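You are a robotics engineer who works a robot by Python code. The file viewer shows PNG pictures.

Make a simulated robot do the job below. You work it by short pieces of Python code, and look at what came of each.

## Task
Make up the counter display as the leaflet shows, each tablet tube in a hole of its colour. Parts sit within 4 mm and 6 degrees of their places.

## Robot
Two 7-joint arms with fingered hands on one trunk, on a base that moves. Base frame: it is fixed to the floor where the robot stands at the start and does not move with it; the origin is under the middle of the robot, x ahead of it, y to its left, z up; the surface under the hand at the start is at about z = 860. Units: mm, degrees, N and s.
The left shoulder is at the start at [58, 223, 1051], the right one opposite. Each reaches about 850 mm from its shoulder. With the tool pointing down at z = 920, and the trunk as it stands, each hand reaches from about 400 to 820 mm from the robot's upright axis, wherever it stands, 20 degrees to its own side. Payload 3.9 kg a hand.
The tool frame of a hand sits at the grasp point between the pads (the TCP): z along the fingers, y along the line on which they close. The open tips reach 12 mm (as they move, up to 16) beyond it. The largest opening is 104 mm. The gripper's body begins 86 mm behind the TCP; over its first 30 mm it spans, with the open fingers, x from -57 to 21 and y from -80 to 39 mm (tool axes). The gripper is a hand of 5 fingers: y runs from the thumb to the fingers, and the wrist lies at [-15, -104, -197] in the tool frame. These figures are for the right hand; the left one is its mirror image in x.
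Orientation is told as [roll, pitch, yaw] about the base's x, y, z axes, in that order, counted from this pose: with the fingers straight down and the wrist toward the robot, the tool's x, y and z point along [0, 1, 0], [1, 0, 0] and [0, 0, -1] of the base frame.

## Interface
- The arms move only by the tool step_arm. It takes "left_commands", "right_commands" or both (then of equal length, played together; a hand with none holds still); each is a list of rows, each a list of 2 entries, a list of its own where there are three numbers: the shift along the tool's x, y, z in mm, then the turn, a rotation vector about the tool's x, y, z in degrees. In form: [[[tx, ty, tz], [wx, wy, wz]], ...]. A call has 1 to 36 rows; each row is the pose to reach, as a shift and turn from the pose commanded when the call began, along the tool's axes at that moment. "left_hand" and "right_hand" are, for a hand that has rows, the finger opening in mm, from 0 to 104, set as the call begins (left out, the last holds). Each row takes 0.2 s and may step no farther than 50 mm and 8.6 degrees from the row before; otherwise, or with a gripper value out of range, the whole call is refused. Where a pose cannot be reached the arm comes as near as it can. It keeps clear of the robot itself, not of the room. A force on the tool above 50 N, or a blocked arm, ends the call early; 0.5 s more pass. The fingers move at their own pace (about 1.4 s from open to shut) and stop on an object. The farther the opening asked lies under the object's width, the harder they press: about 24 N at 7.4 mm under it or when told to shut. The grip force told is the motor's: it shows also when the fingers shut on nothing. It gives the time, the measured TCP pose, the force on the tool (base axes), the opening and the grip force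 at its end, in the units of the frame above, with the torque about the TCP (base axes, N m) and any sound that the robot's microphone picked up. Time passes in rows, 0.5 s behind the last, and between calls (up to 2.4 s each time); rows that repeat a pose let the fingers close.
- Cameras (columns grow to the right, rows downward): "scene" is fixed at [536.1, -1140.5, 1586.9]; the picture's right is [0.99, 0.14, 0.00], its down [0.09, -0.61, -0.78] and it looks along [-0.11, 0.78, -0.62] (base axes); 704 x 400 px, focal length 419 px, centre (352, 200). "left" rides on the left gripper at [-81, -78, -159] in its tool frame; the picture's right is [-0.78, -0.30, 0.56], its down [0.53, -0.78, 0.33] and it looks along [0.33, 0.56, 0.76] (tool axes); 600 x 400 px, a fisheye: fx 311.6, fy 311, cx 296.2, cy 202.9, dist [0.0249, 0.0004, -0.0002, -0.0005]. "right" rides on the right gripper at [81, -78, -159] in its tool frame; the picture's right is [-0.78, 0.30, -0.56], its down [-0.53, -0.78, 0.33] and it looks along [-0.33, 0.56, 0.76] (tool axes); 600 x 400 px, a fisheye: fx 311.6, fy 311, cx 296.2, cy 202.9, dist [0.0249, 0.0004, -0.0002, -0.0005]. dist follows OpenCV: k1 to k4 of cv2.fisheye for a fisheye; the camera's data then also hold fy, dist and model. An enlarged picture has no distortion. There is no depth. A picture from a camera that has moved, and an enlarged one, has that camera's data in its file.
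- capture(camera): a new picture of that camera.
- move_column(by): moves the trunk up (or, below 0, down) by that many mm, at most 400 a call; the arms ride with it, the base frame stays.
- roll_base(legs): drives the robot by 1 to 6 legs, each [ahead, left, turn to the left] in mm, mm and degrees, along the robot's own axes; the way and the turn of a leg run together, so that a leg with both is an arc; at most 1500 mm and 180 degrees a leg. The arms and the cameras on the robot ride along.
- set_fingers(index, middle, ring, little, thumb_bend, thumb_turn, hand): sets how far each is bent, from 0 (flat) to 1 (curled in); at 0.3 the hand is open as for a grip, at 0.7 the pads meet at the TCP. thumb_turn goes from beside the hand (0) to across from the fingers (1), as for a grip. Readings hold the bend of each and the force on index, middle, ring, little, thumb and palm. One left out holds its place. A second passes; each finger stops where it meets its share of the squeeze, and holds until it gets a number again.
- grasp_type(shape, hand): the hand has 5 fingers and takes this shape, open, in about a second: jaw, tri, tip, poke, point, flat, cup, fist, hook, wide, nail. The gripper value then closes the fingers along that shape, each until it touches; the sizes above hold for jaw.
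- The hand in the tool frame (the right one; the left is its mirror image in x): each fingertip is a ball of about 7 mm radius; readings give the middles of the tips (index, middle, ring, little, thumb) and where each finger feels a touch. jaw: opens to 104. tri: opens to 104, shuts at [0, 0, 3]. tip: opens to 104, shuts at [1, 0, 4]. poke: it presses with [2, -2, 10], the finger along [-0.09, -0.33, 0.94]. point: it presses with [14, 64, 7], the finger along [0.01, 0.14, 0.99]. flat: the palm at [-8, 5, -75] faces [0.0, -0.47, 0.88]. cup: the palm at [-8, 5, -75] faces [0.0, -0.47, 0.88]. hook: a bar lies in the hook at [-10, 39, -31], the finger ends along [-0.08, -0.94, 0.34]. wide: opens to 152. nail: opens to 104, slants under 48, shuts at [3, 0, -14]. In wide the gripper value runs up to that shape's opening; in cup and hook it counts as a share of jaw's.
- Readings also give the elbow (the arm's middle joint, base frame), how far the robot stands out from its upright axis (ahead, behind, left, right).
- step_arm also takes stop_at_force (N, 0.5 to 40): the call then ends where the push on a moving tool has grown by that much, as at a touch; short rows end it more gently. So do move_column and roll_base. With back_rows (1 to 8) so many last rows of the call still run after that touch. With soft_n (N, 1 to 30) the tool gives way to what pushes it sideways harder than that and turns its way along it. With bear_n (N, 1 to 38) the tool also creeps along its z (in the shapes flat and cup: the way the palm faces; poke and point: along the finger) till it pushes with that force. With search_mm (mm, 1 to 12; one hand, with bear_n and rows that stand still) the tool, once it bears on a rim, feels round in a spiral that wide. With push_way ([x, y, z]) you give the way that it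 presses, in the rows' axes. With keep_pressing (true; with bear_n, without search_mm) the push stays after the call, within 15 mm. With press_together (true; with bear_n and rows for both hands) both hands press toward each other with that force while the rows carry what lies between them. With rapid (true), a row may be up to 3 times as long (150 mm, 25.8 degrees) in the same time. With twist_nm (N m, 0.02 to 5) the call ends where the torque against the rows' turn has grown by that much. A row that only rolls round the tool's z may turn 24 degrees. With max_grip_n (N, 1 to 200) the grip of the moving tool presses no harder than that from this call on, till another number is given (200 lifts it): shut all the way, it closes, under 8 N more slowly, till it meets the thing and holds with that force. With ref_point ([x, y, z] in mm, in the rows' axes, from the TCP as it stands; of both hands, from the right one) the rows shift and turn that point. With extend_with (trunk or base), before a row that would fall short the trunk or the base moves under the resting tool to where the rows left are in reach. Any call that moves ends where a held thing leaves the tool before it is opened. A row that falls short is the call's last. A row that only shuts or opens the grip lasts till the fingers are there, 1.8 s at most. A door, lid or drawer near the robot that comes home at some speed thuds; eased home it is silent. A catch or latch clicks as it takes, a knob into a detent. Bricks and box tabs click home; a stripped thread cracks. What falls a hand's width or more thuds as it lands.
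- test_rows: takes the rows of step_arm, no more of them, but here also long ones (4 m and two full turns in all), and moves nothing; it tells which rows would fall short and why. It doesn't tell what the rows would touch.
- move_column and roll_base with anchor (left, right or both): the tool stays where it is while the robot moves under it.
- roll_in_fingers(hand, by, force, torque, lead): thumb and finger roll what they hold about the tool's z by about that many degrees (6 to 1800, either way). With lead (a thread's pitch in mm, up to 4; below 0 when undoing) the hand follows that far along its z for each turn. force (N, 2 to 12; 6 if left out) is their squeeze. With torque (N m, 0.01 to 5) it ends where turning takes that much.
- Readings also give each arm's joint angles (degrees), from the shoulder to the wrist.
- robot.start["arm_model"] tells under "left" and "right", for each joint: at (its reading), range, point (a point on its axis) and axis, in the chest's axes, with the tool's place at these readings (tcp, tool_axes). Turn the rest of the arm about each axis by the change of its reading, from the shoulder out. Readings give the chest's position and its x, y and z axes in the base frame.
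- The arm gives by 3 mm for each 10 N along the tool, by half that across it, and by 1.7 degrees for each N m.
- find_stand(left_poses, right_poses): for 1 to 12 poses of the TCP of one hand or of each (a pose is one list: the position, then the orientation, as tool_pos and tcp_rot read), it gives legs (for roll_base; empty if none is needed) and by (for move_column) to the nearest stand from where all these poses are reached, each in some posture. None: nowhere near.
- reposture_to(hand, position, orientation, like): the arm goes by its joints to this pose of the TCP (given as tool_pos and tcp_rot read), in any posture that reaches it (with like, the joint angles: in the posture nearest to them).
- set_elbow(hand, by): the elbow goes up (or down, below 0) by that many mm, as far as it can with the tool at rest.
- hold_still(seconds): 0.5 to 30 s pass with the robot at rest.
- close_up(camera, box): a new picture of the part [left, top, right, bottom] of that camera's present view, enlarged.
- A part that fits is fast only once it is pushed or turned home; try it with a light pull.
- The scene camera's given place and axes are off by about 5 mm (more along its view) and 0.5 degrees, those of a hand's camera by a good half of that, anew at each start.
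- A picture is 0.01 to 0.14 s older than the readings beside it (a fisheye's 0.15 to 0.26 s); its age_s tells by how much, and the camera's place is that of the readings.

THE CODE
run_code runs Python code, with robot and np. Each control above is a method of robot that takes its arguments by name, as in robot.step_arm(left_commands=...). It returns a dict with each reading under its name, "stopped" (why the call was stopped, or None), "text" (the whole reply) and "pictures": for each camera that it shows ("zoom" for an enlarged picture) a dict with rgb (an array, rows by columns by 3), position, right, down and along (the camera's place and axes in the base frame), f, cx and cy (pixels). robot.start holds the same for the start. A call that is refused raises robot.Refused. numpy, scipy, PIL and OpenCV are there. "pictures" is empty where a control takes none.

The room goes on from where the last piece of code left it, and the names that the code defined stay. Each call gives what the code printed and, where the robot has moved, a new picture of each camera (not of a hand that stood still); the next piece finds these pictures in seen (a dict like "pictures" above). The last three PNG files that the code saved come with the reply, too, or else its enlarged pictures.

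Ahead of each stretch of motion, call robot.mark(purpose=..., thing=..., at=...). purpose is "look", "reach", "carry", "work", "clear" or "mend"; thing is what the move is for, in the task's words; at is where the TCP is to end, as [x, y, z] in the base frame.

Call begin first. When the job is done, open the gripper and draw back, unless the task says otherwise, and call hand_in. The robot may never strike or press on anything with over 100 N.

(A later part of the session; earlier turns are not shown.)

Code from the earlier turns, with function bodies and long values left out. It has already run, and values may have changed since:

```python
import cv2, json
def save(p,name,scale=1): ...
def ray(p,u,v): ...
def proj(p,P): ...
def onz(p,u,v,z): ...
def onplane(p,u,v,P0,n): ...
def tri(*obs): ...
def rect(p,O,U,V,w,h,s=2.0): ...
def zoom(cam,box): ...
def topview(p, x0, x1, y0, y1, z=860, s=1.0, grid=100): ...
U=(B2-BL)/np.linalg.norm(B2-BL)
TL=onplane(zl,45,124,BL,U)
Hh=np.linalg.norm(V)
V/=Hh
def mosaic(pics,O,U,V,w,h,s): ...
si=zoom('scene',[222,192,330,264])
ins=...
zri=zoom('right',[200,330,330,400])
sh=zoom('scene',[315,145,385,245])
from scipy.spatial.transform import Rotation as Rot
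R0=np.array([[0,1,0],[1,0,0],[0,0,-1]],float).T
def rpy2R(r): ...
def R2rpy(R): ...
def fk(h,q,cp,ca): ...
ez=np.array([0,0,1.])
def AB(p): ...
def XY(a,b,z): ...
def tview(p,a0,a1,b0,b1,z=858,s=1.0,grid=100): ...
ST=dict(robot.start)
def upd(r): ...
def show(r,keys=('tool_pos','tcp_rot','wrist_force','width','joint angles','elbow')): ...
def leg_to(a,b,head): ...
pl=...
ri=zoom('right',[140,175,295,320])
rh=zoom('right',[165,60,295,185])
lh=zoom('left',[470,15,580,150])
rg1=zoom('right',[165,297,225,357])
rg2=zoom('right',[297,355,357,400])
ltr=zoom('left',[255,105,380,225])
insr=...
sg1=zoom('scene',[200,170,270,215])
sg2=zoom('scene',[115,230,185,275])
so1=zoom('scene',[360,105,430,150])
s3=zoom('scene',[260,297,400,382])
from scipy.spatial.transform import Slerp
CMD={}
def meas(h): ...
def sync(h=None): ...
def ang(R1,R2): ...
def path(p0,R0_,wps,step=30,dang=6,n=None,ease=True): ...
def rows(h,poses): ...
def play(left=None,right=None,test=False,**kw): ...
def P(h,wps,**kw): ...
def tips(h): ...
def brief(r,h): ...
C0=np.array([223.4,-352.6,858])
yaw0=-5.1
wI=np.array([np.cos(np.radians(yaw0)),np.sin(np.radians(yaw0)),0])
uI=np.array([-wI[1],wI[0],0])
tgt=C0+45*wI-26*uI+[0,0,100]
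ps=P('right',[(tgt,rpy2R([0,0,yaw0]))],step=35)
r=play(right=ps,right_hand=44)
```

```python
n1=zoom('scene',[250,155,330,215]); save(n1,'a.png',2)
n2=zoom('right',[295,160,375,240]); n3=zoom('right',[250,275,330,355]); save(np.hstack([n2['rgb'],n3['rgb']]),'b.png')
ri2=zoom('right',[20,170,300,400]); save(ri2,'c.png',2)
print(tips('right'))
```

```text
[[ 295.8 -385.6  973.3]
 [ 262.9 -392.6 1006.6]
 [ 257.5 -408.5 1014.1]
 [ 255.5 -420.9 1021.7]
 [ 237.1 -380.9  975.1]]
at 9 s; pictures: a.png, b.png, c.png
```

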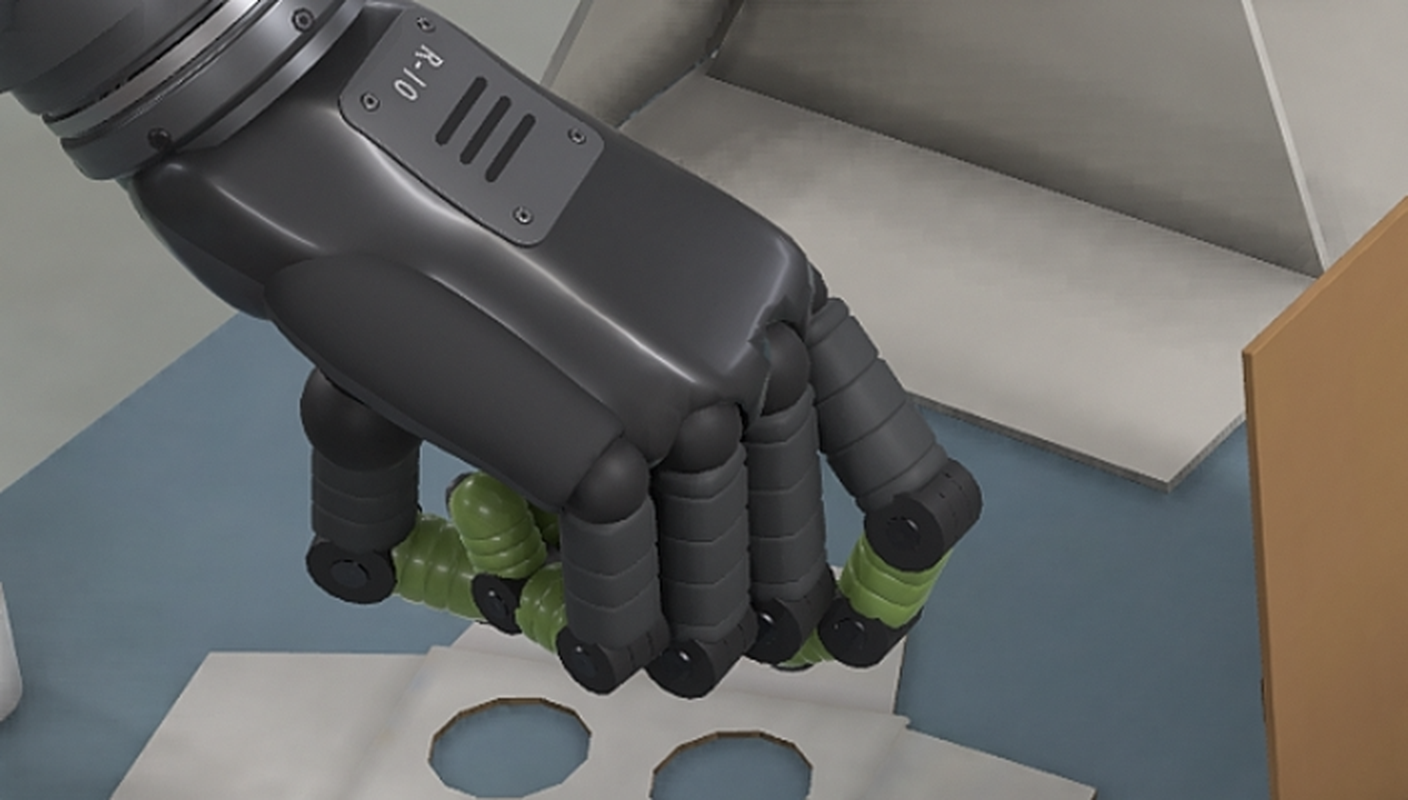

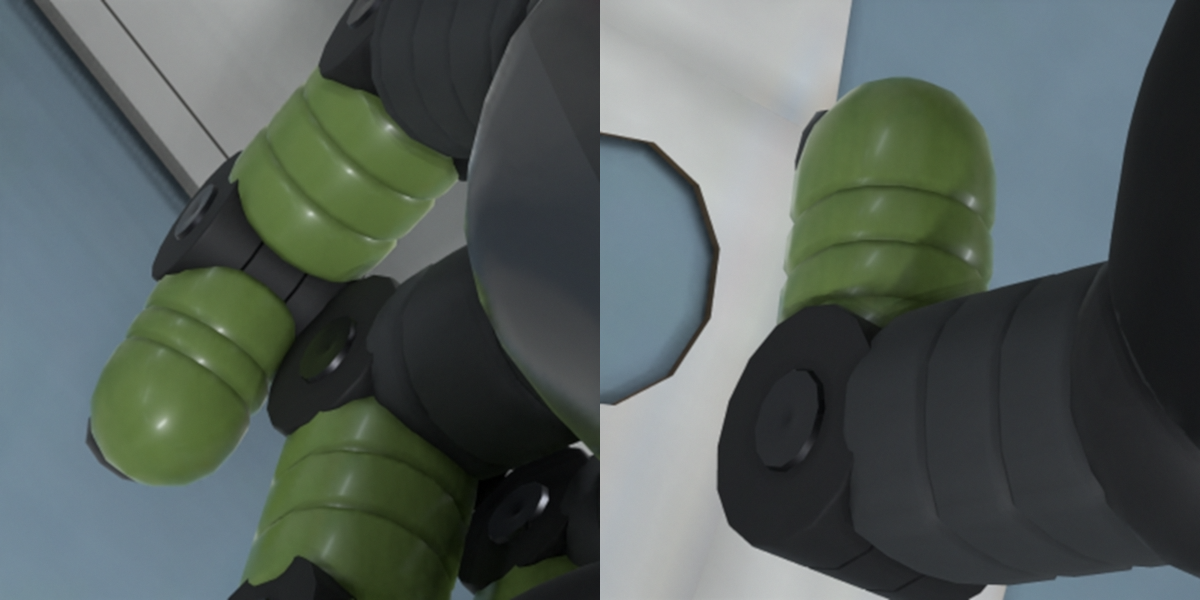

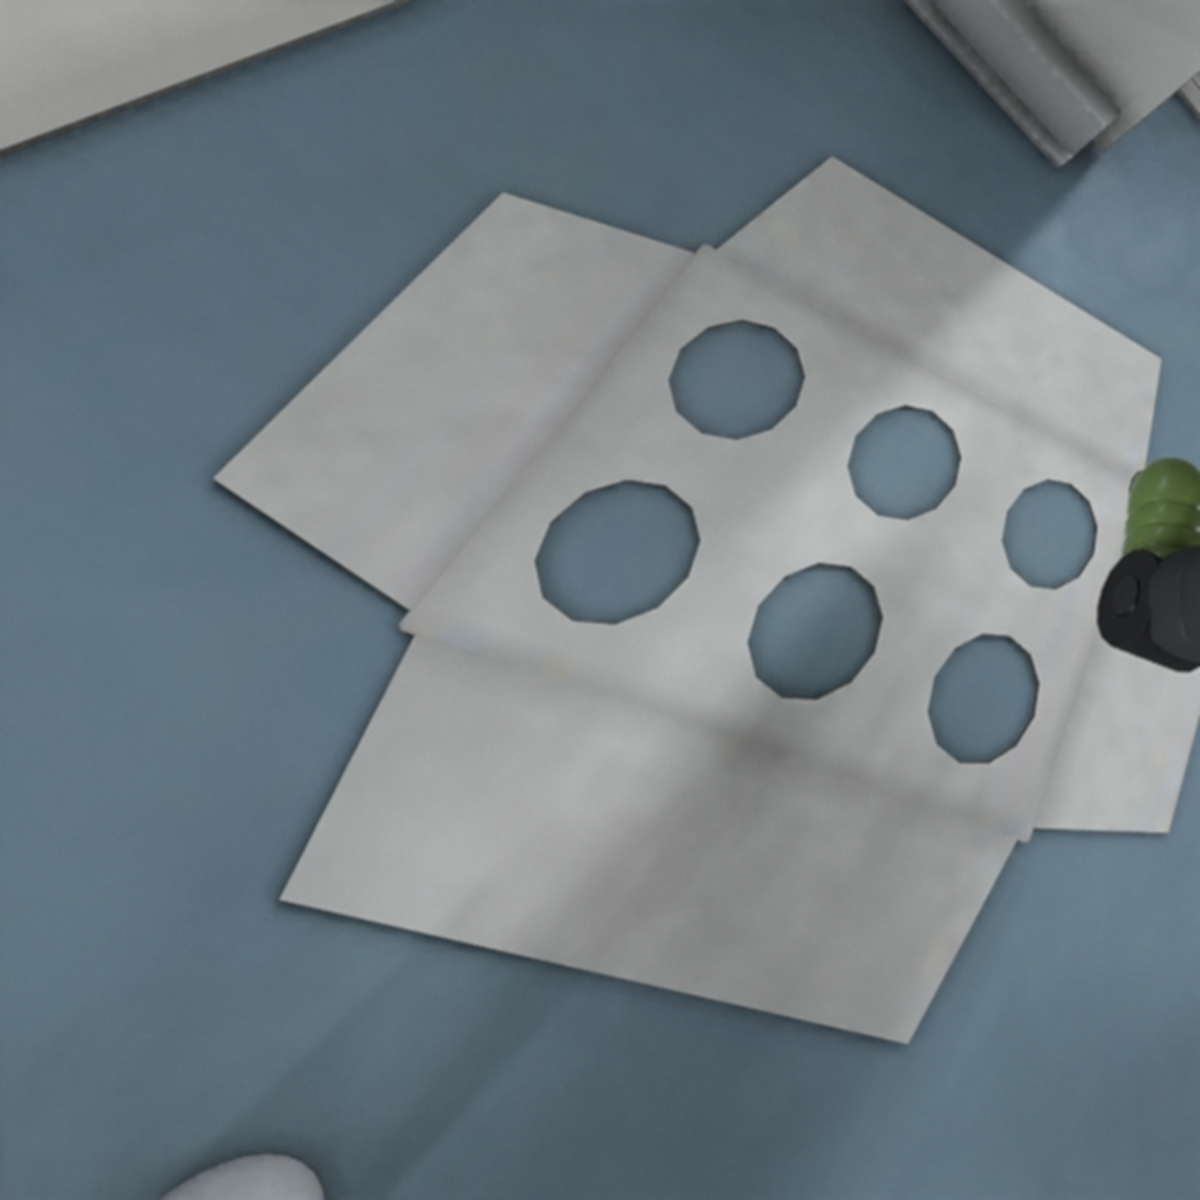

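```python
p,R=meas('right')
def totool(X,h='right'):
    p,R=meas(h); return (np.array(X)-p)@R
def ontoolx(pic,u,v,x,h='right'):
    p,R=meas(h); return totool(onplane(pic,u,v,p+R[:,0]*x,R[:,0]),h)
print('thumb IP',ontoolx(n3,190,418,9),'thumb ball',ontoolx(n3,294,178,0.3),'nail',ontoolx(n3,208,135,4))
print('index DIP',ontoolx(n2,195,212,9),'index ball',ontoolx(n2,170,405,0.8),'nail',ontoolx(n2,97,452,4))
print('mid PIP/DIP',ontoolx(n2,322,348,-2))
tp=tips('right')
print(proj(n2,tp[0]),proj(n3,tp[4]),proj(n1,tp)*2)
for nm,uv,x in[('thumbIP',(350,570),-9),('idxDIP',(850,630),-8),('idxPIP',(900,528),-8),('midPIP',(765,627),-20),('ringPIP',(683,660),-38),('litPIP',(585,660),-55),('thumbMCP',(360,405),0),('idxMCP',(800,290),3)]:
    print(nm,ontoolx(n1,uv[0]/2,uv[1]/2,x))
insr2={'a':(215,479),'b':(503,193),'e':(833,157),'f':(1161,358),'i':(1168,832),'k':(909,1044),'l':(279,900),'d':(705,245),'j':(1028,841),'m':(401,628)}
for n in insr2:
    X,res=tri((ri,insr[n][0]/2,insr[n][1]/2),(ri2,insr2[n][0]/2,insr2[n][1]/2)); Y=onz(ri2,insr2[n][0]/2,insr2[n][1]/2,858)-C0; print(n,X,res, (Y@wI).round(1),(Y@uI).round(1))
```

```text
thumb IP [  9.  -50.2 -25. ] thumb ball [  0.3 -27.7 -12.8] nail [  4.  -24.5  -2.6]
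index DIP [  9.   43.4 -23. ] index ball [  0.8  31.  -14.5] nail [  4.   25.3 -10.3]
mid PIP/DIP [ -2.   32.3 -31.2]
[164.  419.7] [306.2 196.1] [[807.  580.9]
 [597.4 438.2]
 [536.3 455.3]
 [499.2 461.6]
 [494.1 528.1]]
thumbIP [ -9.  -54.2  -8.6]
idxDIP [ -8.   40.3 -12. ]
idxPIP [ -8.   51.2 -36.8]
midPIP [-20.   29.4 -19.9]
ringPIP [-38.   21.3 -25.1]
litPIP [-55.   11.2 -36.5]
thumbMCP [  0.  -52.  -39.4]
idxMCP [  3.   32.3 -76.5]
a [ 196.9 -223.3  859.2] [1.2 1.2] -36.9 127.5
b [ 274.7 -230.5  862. ] [1.3 1.3] 42.7 127.7
e [ 326.2 -293.6  864.5] [1.3 1.3] 102.0 68.2
f [ 175.7 -272.4 1165.9] [0.2 0.2] 102.1 -68.1
i [ 174.8 -479.3  852. ] [0.3 0.3] -36.9 -126.8
k [ 120.8 -413.4  854.6] [0.1 0.1] -96.0 -68.0
l [ 133.1 -276.3  857.6] [1. 1.] -96.0 68.7
d [ 284.4 -276.5  860.1] [1.4 1.4] 56.2 81.8
j [ 165.2 -433.1  850.7] [0.4 0.4] -50.3 -81.2
m [ 179.6 -267.3  857.3] [1.1 1.1] -50.4 81.8
at 9 s; pictures: none, as the robot has not moved
```

```python
w1=zoom('scene',[180,95,340,215]); im=w1['rgb'].copy()
p,R=meas('right')
for q in([81,-78,-159],[-15,-104,-197],[-15,-62,-140],[0,0,0]):
    uv=proj(w1,p+R@np.array(q)); cv2.circle(im,tuple(int(x) for x in uv),3,(255,0,0),-1)
save(im,'a.png',2); print(w1['f']/np.linalg.norm(p+R@np.array([81,-78,-159])-w1['position'])*2,'px/mm')
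g1,res=tri((rg1,372,272),(sg1,286,93)); print('green1 top',g1,res,(g1-C0)@wI,(g1-C0)@uI)
g2,res=tri((rg2,400,340),(sg2,304,84)); print('green2 top',g2,res)
print(onz(rg1,372,272,960),onz(rg2,400,340,960))
```

```text
2.7281748329681035 px/mm
green1 top [  82.2 -299.1  942.7] [0.3 0.3] -145.4008536279003 40.72694796118232
green2 top [ -15.4 -542.4  945.6] [1.5 1.5]
[  82.5 -293.7  960. ] [ -13.4 -530.6  960. ]
at 9 s; pictures: a.png
```

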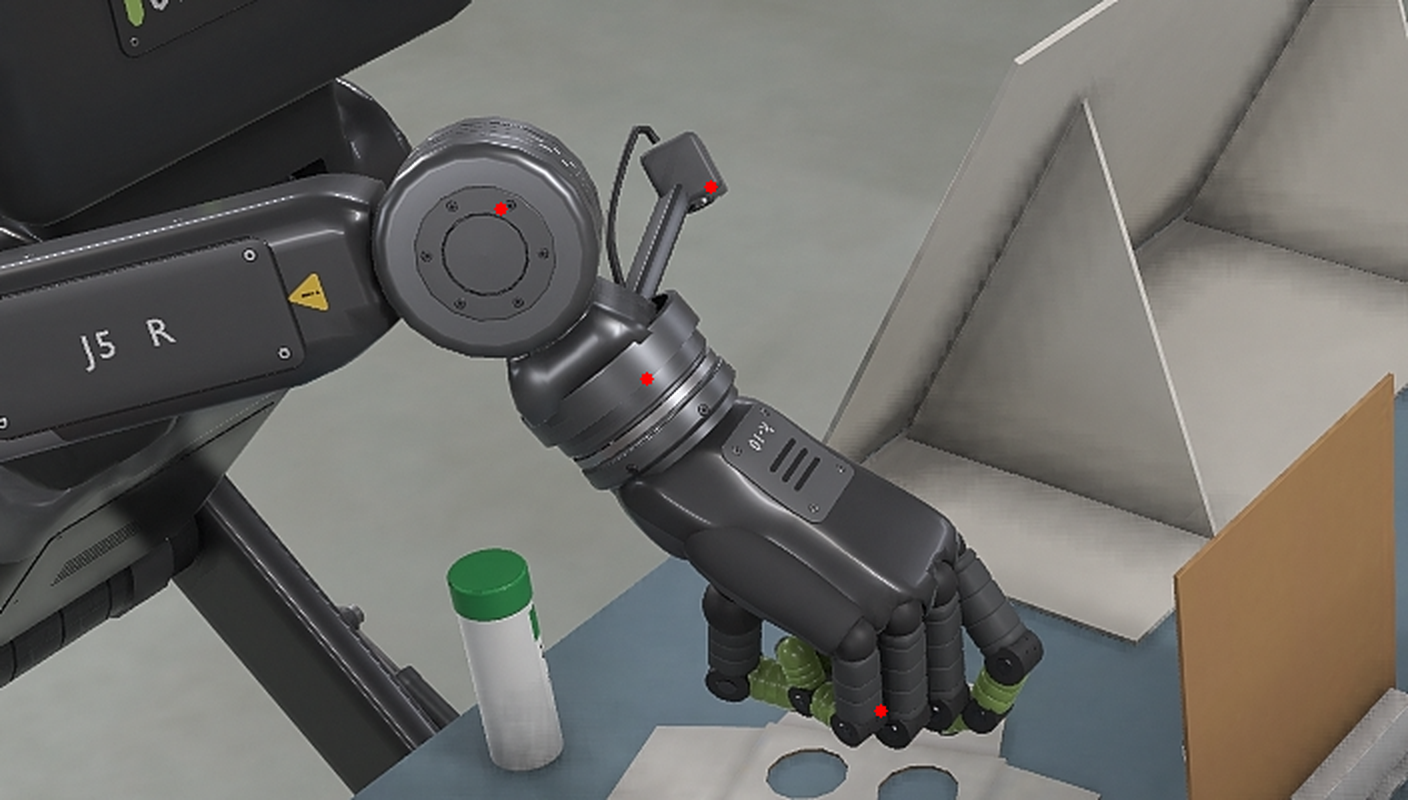

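```python
def Rh(yaw,tilt=0,side=0): return Rot.from_euler('xyz',[side,tilt,yaw],degrees=True).as_matrix()@R0
def IW(w,u,z): return np.array([C0[0],C0[1],0])+w*wI+u*uI+z*ez
def toI(X): X=np.asarray(X); return np.stack([(X-C0)@wI,(X-C0)@uI,X[...,2]],-1)
print('holder corner',toI(onz(ri2,1060/2,165/2,862)))
ps=P('right',[(IW(73.5,-28,868),Rh(yaw0,3))],step=25)
r=play(right=ps,right_hand=48); brief(r,'right'); print(r['right_fingertips'],r['right_bend'])
print(toI(tips('right')))
n2=zoom('right',[270,150,390,270]); n3=zoom('right',[235,255,355,375]); save(np.hstack([n2['rgb'],n3['rgb']]),'b.png')
n1=zoom('scene',[255,185,335,245]); save(n1,'a.png',2)
```

```text
holder corner [147.3   1.7 862. ]
stopped: None | t 10.6 | pos [294.4, -386.9, 869.2] rot [-0.2, 2.9, -5.1] F [-0.1, 0.7, 0.1] T [-0.01, 0.02, 0.02] w 48.6 ff [0.0, 0.1, 0.0, 0.1, 0.1, 0.0]
    ["right joints allow a turn about the tool's z of: [120.0, -80.0]"]
[[1.2, 31.2, -13.5], [-9.2, -2.9, -47.4], [-25.5, -7.0, -54.8], [-38.0, -7.9, -62.4], [1.7, -31.2, -14.4]] [0.6, 0.93, 0.95, 0.96, 0.39, 1.0]
[[105.6 -26.6 881.1]
 [ 73.3 -36.9 916.7]
 [ 69.6 -53.2 924.4]
 [ 69.  -65.6 932.1]
 [ 43.3 -26.1 885.2]]
at 11 s; pictures: scene, right, b.png, a.png
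```

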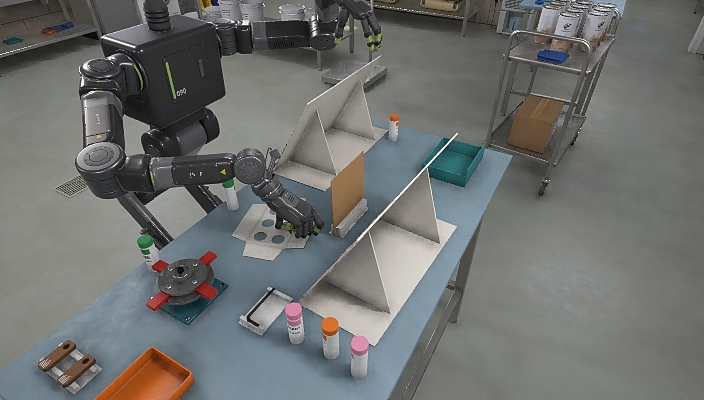

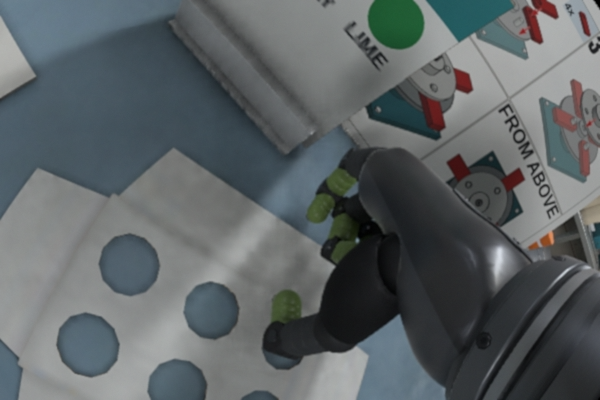

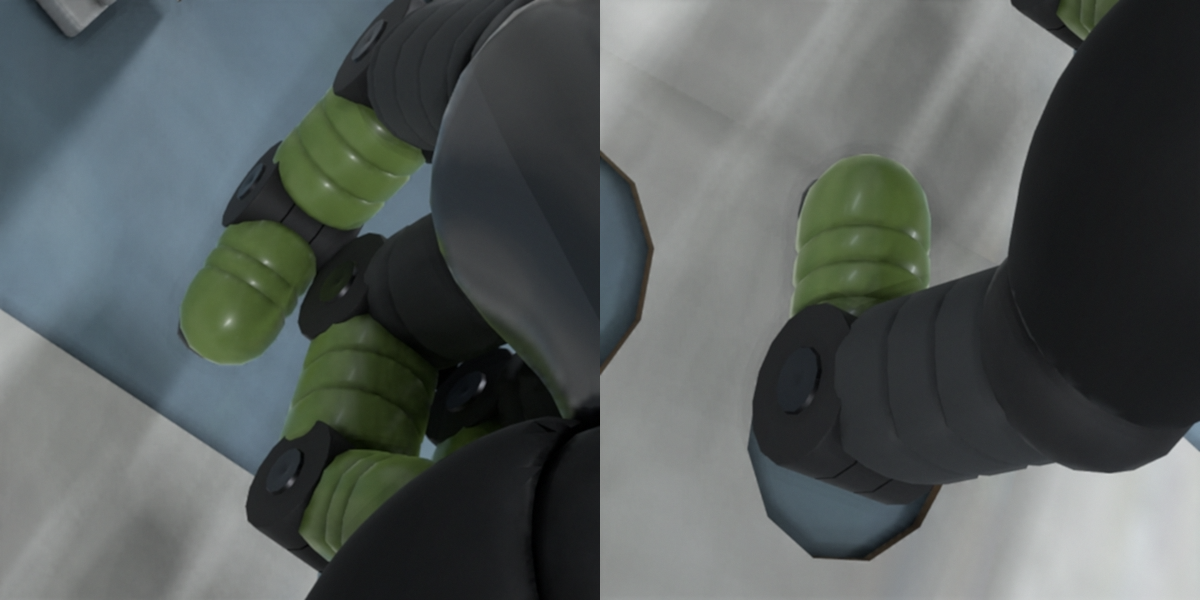

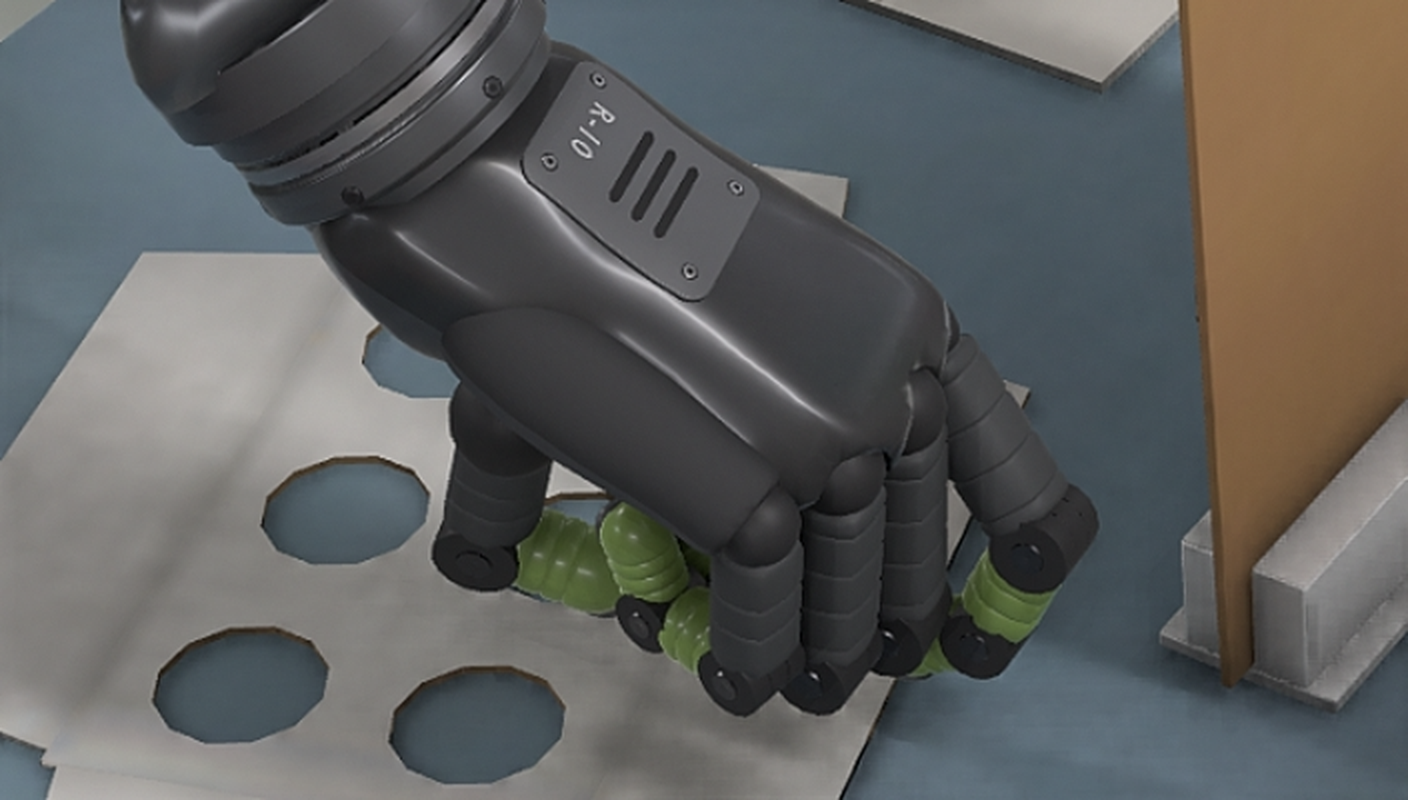

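```python
print('edge',toI(onz(n2,0,310,862)),toI(onz(n2,252,475,862)))
print('crease',toI(onz(n3,5,55,862)),toI(onz(n3,390,258,862)))
print('index ball',ontoolx(n2,230,320,1.2),'thumb ball',ontoolx(n3,265,220,1.7))
p,R=CMD['right']
ps=[(p-ez*d,R) for d in (4,8,10,12,14,16,18)]
r=play(right=ps,stop_at_force=3); brief(r,'right'); print(r['right_fingertips']); print(toI(tips('right')))
n2=zoom('right',[270,150,390,270]); n3=zoom('right',[235,255,355,375]); save(np.hstack([n2['rgb'],n3['rgb']]),'b.png')
```

```text
edge [ 96.5  -5.8 862. ] [ 96.5 -51.5 862. ]
crease [ 51.2   4.1 862. ] [ 52.2 -63.1 862. ]
index ball [  1.2  25.9 -18.1] thumb ball [  1.7 -33.7 -18.3]
stopped: stopped in row 7 (right hand): the force on the tool changed by as much as was asked; the commanded pose now lies on the row's line, as far along as the tool got | t 12.7 | pos [294.1, -387.5, 856.2] rot [-0.2, 2.9, -5.2] F [-0.6, -1.6, 0.6] T [0.0, 0.02, -0.04] w 48.6 ff [0.6, 0.1, 0.1, 0.0, 0.0, 0.0]
    ["right joints allow a turn about the tool's z of: [120.0, -70.0]", "stopped in row 7 (right hand): the force on the tool changed by as much as was asked; the commanded pose now lies on the row's line, as far along as the tool got"]
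[[0.4, 31.3, -14.2], [-9.2, -2.9, -47.4], [-25.5, -7.0, -54.8], [-38.0, -7.9, -62.4], [-0.5, -31.4, -13.3]]
[[105.5 -28.1 868.8]
 [ 73.  -37.5 903.7]
 [ 69.3 -53.8 911.4]
 [ 68.7 -66.3 919.1]
 [ 42.8 -28.9 871.1]]
at 13 s; pictures: scene, right, b.png
```

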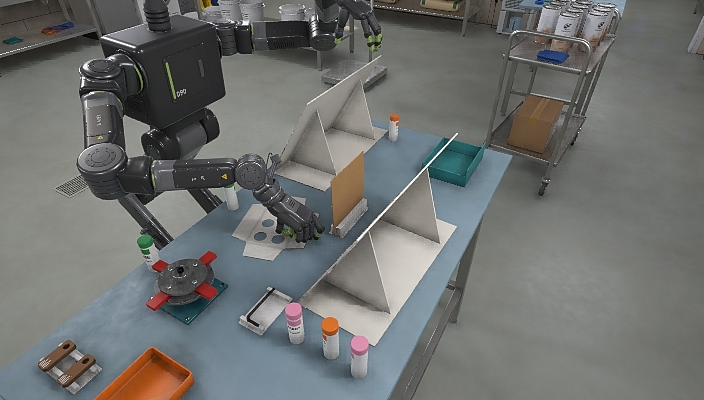

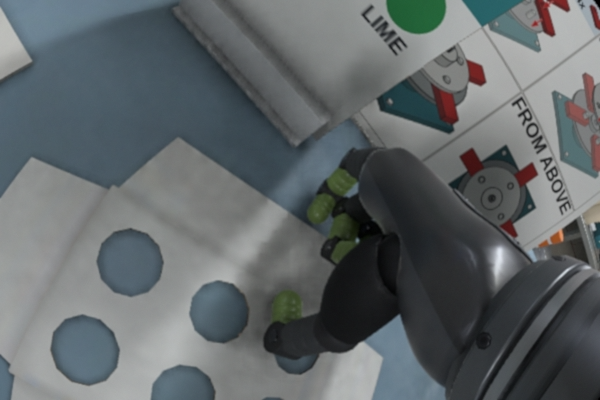

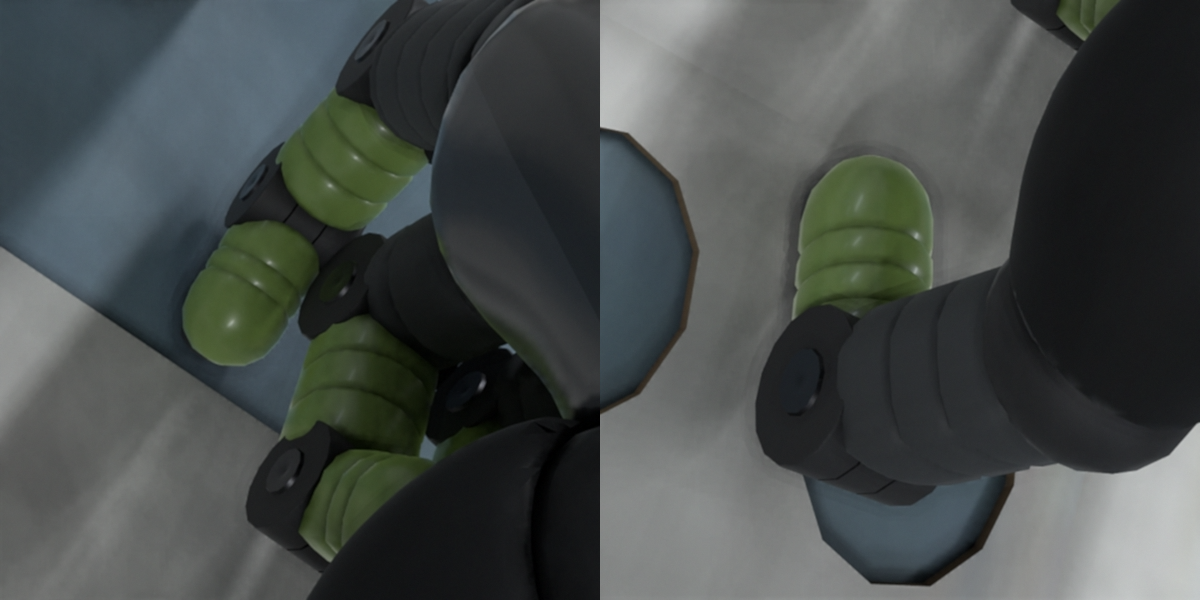

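```python
print('edge',toI(onz(n2,0,247,862)),toI(onz(n2,280,435,862)))
print('index ball',toI(onz(n2,232,320,868.8)),'pred px',proj(n2,tips('right')[0]))
print('crease',toI(onz(n3,5,35,862)),toI(onz(n3,170,120,862)))
print('thumb ball',toI(onz(n3,266,222,871.1)),'pred px',proj(n3,tips('right')[4]))
n1=zoom('scene',[275,205,335,245]); save(n1,'a.png',2)
n4=zoom('right',[290,185,350,245]); save(n4,'b.png',1.5)
print(r['text'])
```

```text
edge [ 96.5   3.2 862. ] [ 96.6 -44.6 862. ]
index ball [103.1 -27.9 868.8] pred px [238.4 305.9]
crease [ 49.4   9.9 862. ] [ 50.1 -14.7 862. ]
thumb ball [ 42.1 -27.8 871.1] pred px [274.5 219.7]
time: 12.7
left_tool_pos: [374.1, 61.7, 1203.7]
left_tcp_rot: [-0.2, 0.2, -21.8]
left_wrist_force: [0.2, 0.3, 0.0]
left_ft_torque: [-0.03, -0.01, 0.01]
left_width: 103.7
left_finger_force: 0.0
left_shape: jaw
left_bend: [0.3, 0.3, 0.3, 0.3, 0.3, 0.97]
left_finger forces: [0.0, 0.0, 0.0, 0.0, 0.0, 0.0]
left_fingertips: [[-5.9, 58.3, 3.3], [11.2, 59.6, 4.5], [28.0, 60.2, -0.1], [42.4, 57.3, -18.7], [-0.3, -58.8, 2.0]]
left_joint angles: [91.1, 37.3, -37.6, 94.7, 59.3, -115.2, 36.3]
left_elbow: [230.7, 298.1, 1166.2]
right_tool_pos: [294.1, -387.5, 856.2]
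right_tcp_rot: [-0.2, 2.9, -5.2]
right_wrist_force: [-0.6, -1.6, 0.6]
right_ft_torque: [0.0, 0.02, -0.04]
right_width: 48.6
right_finger_force: 0.0
right_shape: nail
right_bend: [0.6, 0.93, 0.95, 0.96, 0.39, 1.0]
right_finger forces: [0.6, 0.1, 0.1, 0.0, 0.0, 0.0]
right_fingertips: [[0.4, 31.3, -14.2], [-9.2, -2.9, -47.4], [-25.5, -7.0, -54.8], [-38.0, -7.9, -62.4], [-0.5, -31.4, -13.3]]
right_touch: [[3.7, 27.6, -6.4], -, -, -, -]
right_joint angles: [74.6, 40.4, -79.2, 81.5, 60.6, -55.9, 28.8]
right_elbow: [-93.0, -469.8, 1078.2]
right joints allow a turn about the tool's z of: [120.0, -70.0]
trunk travel left (down, up): [-275.0, 116.0]
robot x, y, heading: [-193.8, 21.3, -21.9]
stands out: [675.0, 380.0, 493.0, 493.0]
chest position: [-206.7, 26.6, 1160.4]
chest axes: [[0.9279, -0.3693, -0.0519], [0.3698, 0.9291, 0.0], [0.0483, -0.0192, 0.9987]]
stopped in row 7 (right hand): the force on the tool changed by as much as was asked; the commanded pose now lies on the row's line, as far along as the tool got
at 13 s; pictures: a.png, b.png
```

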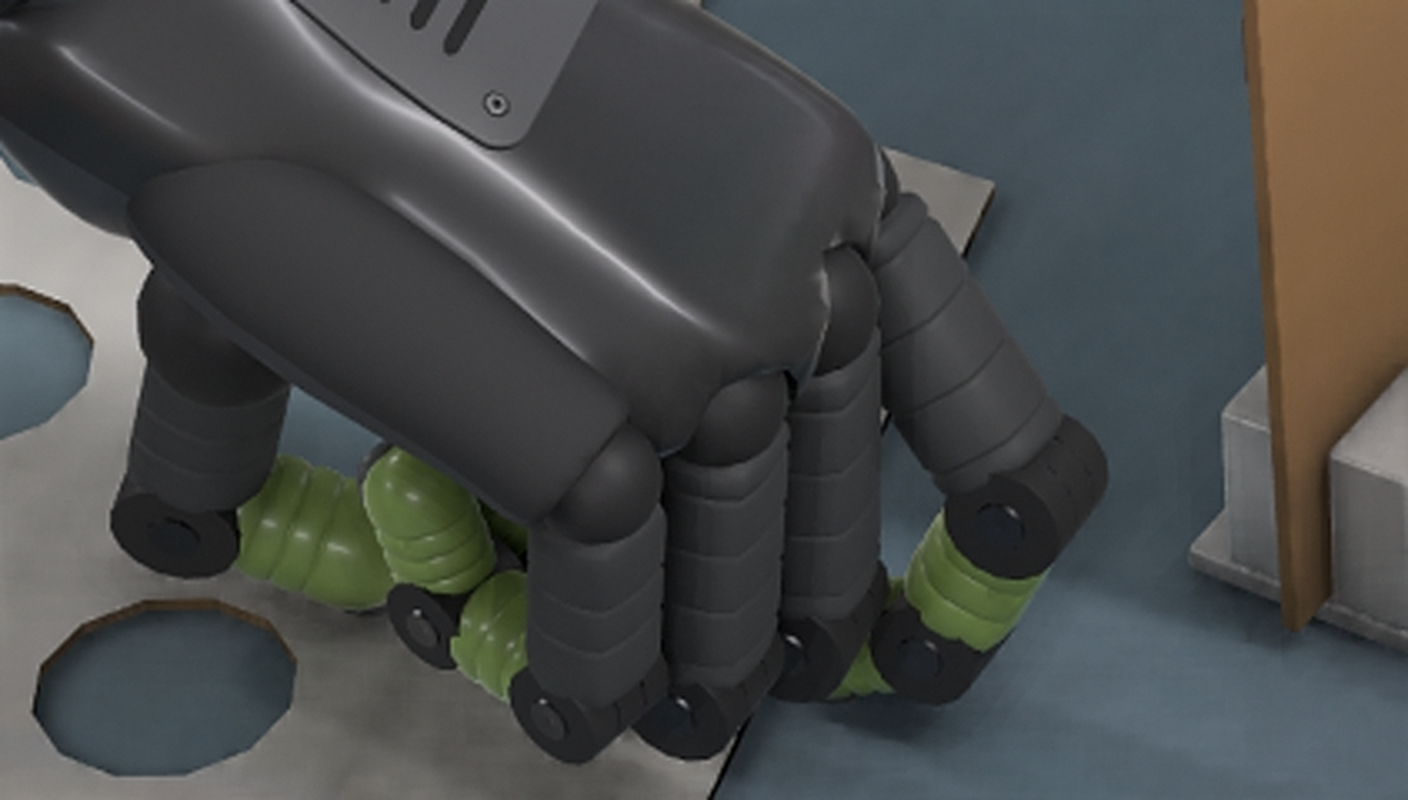

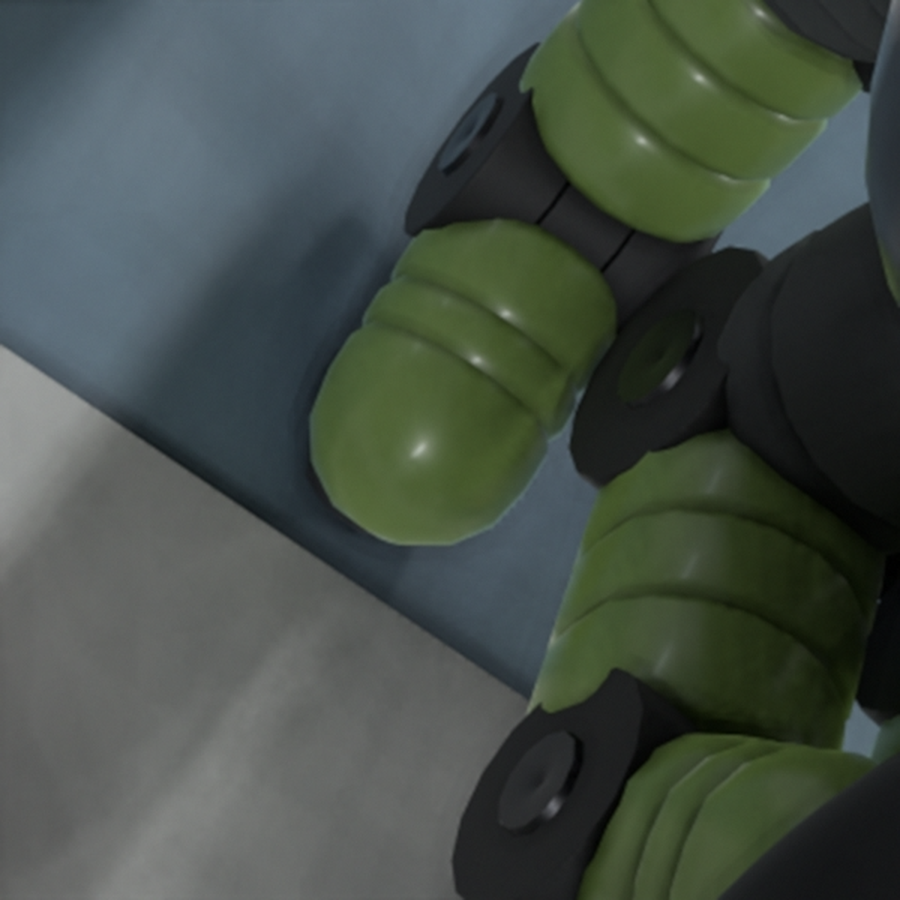

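```python
def touch(r,h='right'): print('   touch',r.get(h+'_touch'),'\n   tips',r[h+'_fingertips'],'grip',r[h+'_finger_force'],'bend',r[h+'_bend'])
robot.mark(purpose='work',thing='fold the far leg of the insert',at=IW(45,-28,885).tolist())
p,R=CMD['right']
q=(p-3*wI,Rh(yaw0,2))
r=play(right=[q]); brief(r,'right'); touch(r)
r=play(right=[CMD['right']]*8,bear_n=5,max_grip_n=5,right_hand=39); brief(r,'right'); touch(r); print(toI(tips('right')))
n4=zoom('right',[260,170,360,270]); save(n4,'b.png',1.5)
n1=zoom('scene',[255,190,335,250]); save(n1,'a.png',2)
```

```text
stopped: None | t 13.8 | pos [291.8, -387.3, 855.4] rot [0.0, 2.2, -5.1] F [0.3, 0.7, 1.9] T [0.02, 0.06, 0.0] w 48.5 ff [0.0, 0.0, 0.0, 0.1, 2.2, 0.1]
    ["right joints allow a turn about the tool's z of: [120.0, -80.0]"]
   touch [None, None, None, None, [-1.3, -26.1, -5.9]] 
   tips [[1.2, 31.8, -14.1], [-9.2, -2.9, -47.4], [-25.5, -7.0, -54.8], [-38.0, -7.9, -62.4], [0.7, -31.9, -14.4]] grip 0.0 bend [0.59, 0.93, 0.95, 0.96, 0.39, 1.0]
stopped: stopped in row 7 (right hand): the held thing left the tool; the commanded pose is now the measured one | t 16.7 | pos [291.9, -386.9, 854.6] rot [0.0, 2.2, -5.1] F [0.4, 0.9, 2.4] T [0.01, -0.02, 0.02] w 40.5 ff [1.7, 0.0, 0.0, 0.1, 0.9, 0.0]
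    ["right joints allow a turn about the tool's z of: [120.0, -80.0]", 'stopped in row 7 (right hand): the held thing left the tool; the commanded pose is now the measured one']
   touch [[5.1, 22.8, -7.0], None, None, None, [-1.8, -21.1, -7.3]] 
   tips [[0.5, 26.9, -14.0], [-9.2, -3.8, -47.4], [-25.5, -7.0, -54.8], [-36.2, -8.0, -61.9], [0.2, -28.3, -15.6]] grip 0.2 bend [0.65, 0.93, 0.95, 0.96, 0.42, 1.0]
[[ 98.7 -27.6 867.6]
 [ 69.3 -37.3 902.1]
 [ 66.4 -53.6 909.6]
 [ 65.7 -64.3 916.8]
 [ 43.6 -27.9 871.3]]
at 17 s; pictures: scene, right, b.png, a.png
```

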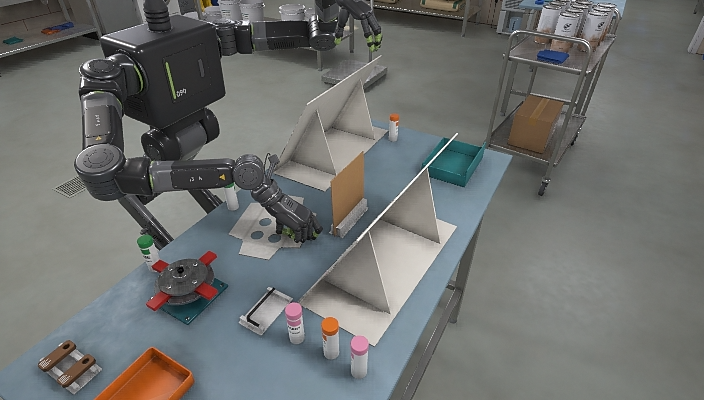

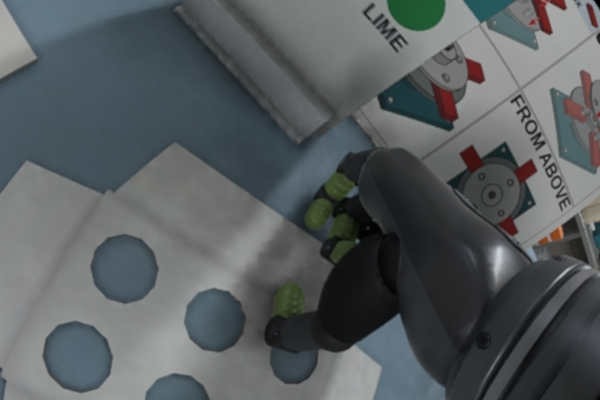

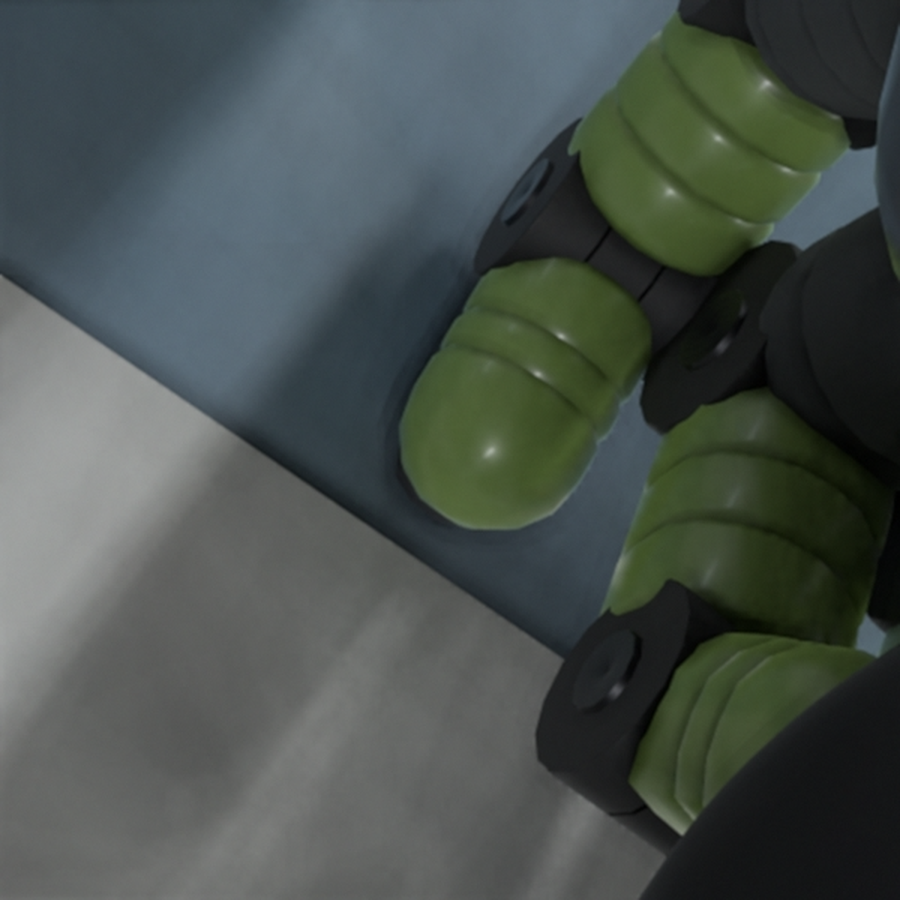

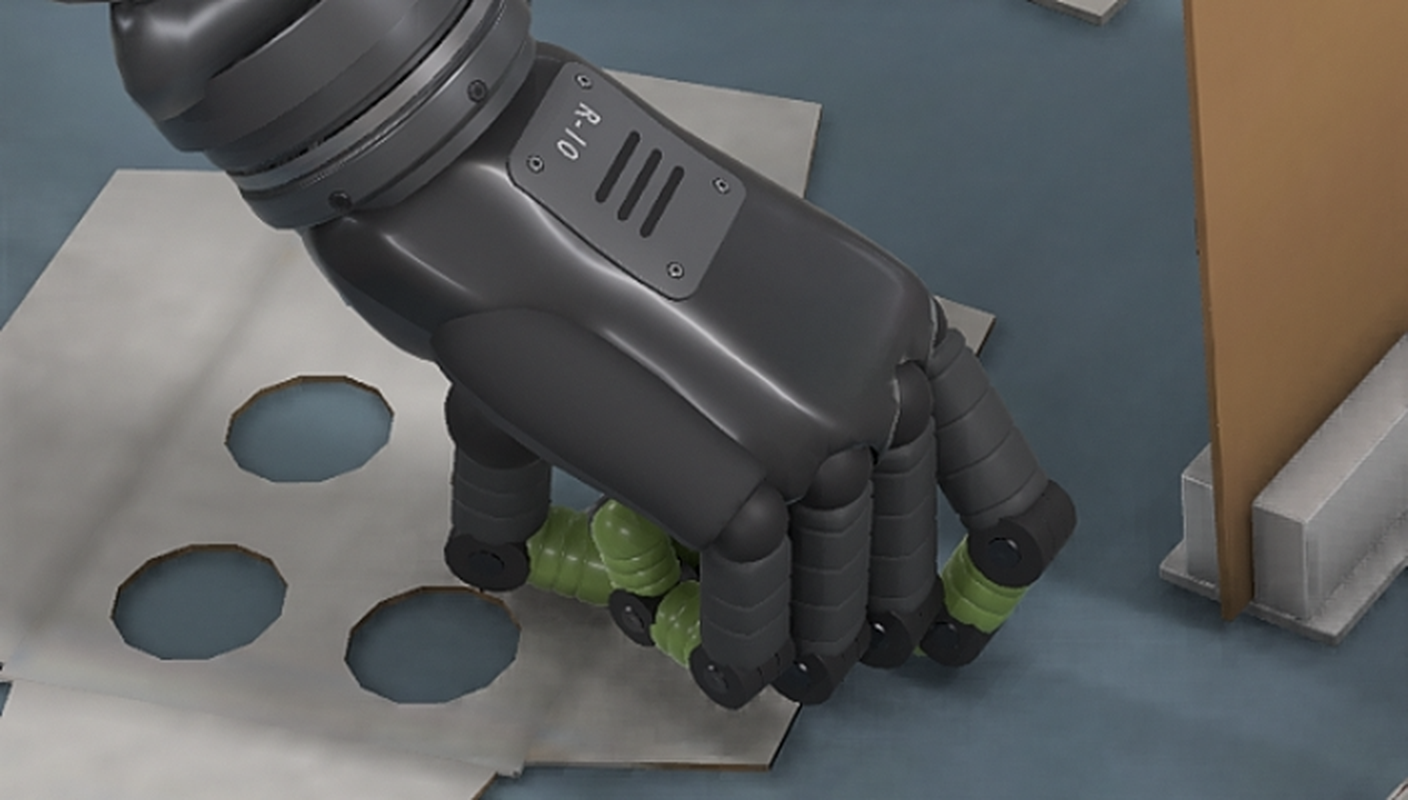

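```python
print('edge',toI(onz(n4,0,275/1.5,862)),toI(onz(n4,563/1.5,657/1.5,862)))
print('index ball',toI(onz(n4,498/1.5,440/1.5,867.6)),'pred px',proj(n4,tips('right')[0])*1.5)
p,R=meas('right'); tc=p+R@np.array([5.1,22.8,-7.0]); print('touch',toI(tc),proj(n4,tc)*1.5, toI(p+R@np.array([-1.8,-21.1,-7.3])))
a=zoom('right',[0,130,390,400]); 
def iview(p,w0,w1,u0,u1,z=862,s=3.0,grid=50):
    im=rect(p,IW(w1,u1,z),-uI,-wI,u1-u0,w1-w0,s).copy()
    for x in range(int(np.ceil(w0/grid)*grid),int(w1)+1,grid):
        v=int((w1-x)*s); cv2.line(im,(0,v),(im.shape[1],v),(255,255,0),1); cv2.putText(im,f'w{x}',(2,v-2),0,0.5,(255,255,0),1)
    for y in range(int(np.ceil(u0/grid)*grid),int(u1)+1,grid):
        u=int((u1-y)*s); cv2.line(im,(u,0),(u,im.shape[0]),(255,255,0),1); cv2.putText(im,f'u{y}',(u+2,12),0,0.5,(255,255,0),1)
    return im
save(iview(a,-130,160,-160,160,s=3.5),'a.png')
```

```text
edge [ 90.1   9.1 862. ] [ 89.4 -41.5 862. ]
index ball [ 98.1 -27.6 867.6] pred px [500.1 433.6]
touch [ 94.3 -23.  860.7] [378.1 474.9] [ 50.5 -29.9 862.7]
at 17 s; pictures: a.png
```

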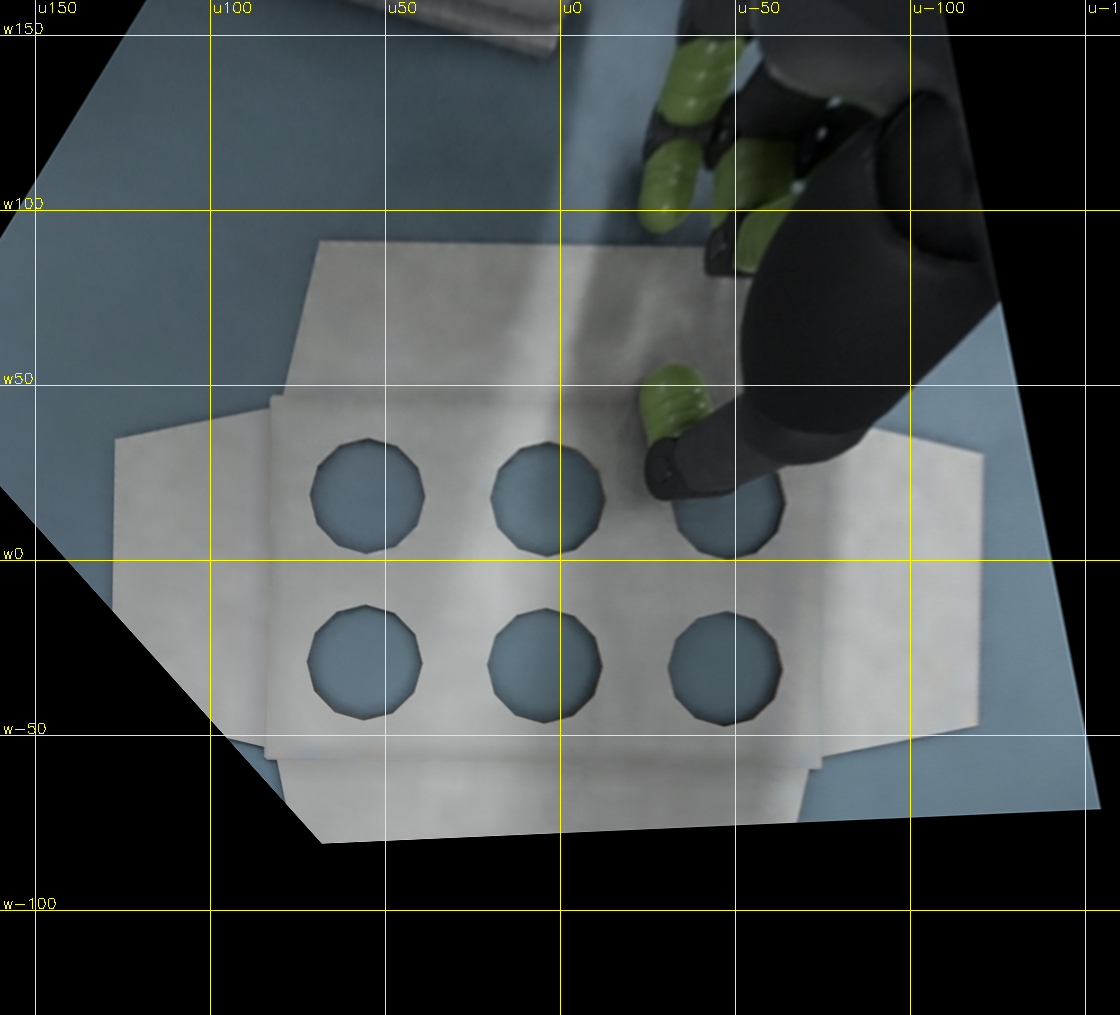

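```python
robot.mark(purpose='mend',thing='insert card, far leg',at=IW(62,-47,858).tolist())
p,R=CMD['right']
Rq=Rh(yaw0,0,5)
r=play(right=[(p+ez*7,R)]); 
ps=P('right',[(IW(62,-47,868),Rq)],n=4)
r=play(right=ps+[ps[-1]],right_hand=60); brief(r,'right'); touch(r); print(toI(tips('right')))
n4=zoom('right',[220,160,400,370]); save(n4,'b.png',1.5)
n1=zoom('scene',[255,190,335,250]); save(n1,'a.png',2)
```

```text
stopped: None | t 18.8 | pos [280.2, -405.3, 866.9] rot [5.1, -0.2, -5.0] F [1.1, 0.3, 0.4] T [0.01, -0.01, -0.03] w 59.6 ff [0.0, 0.0, 0.0, 0.0, 0.1, 0.0]
    ["right joints allow a turn about the tool's z of: [130.0, -80.0]"]
   touch None 
   tips [[0.1, 37.4, -5.5], [-9.2, -3.8, -47.4], [-25.5, -7.0, -54.8], [-36.2, -8.0, -61.9], [0.6, -37.4, -6.8]] grip 0.1 bend [0.51, 0.93, 0.95, 0.96, 0.38, 1.0]
[[ 98.6 -47.8 872.5]
 [ 57.3 -60.8 913.3]
 [ 54.1 -77.7 919.2]
 [ 53.1 -89.  925.3]
 [ 23.8 -47.5 873.6]]
at 19 s; pictures: scene, right, b.png, a.png
```

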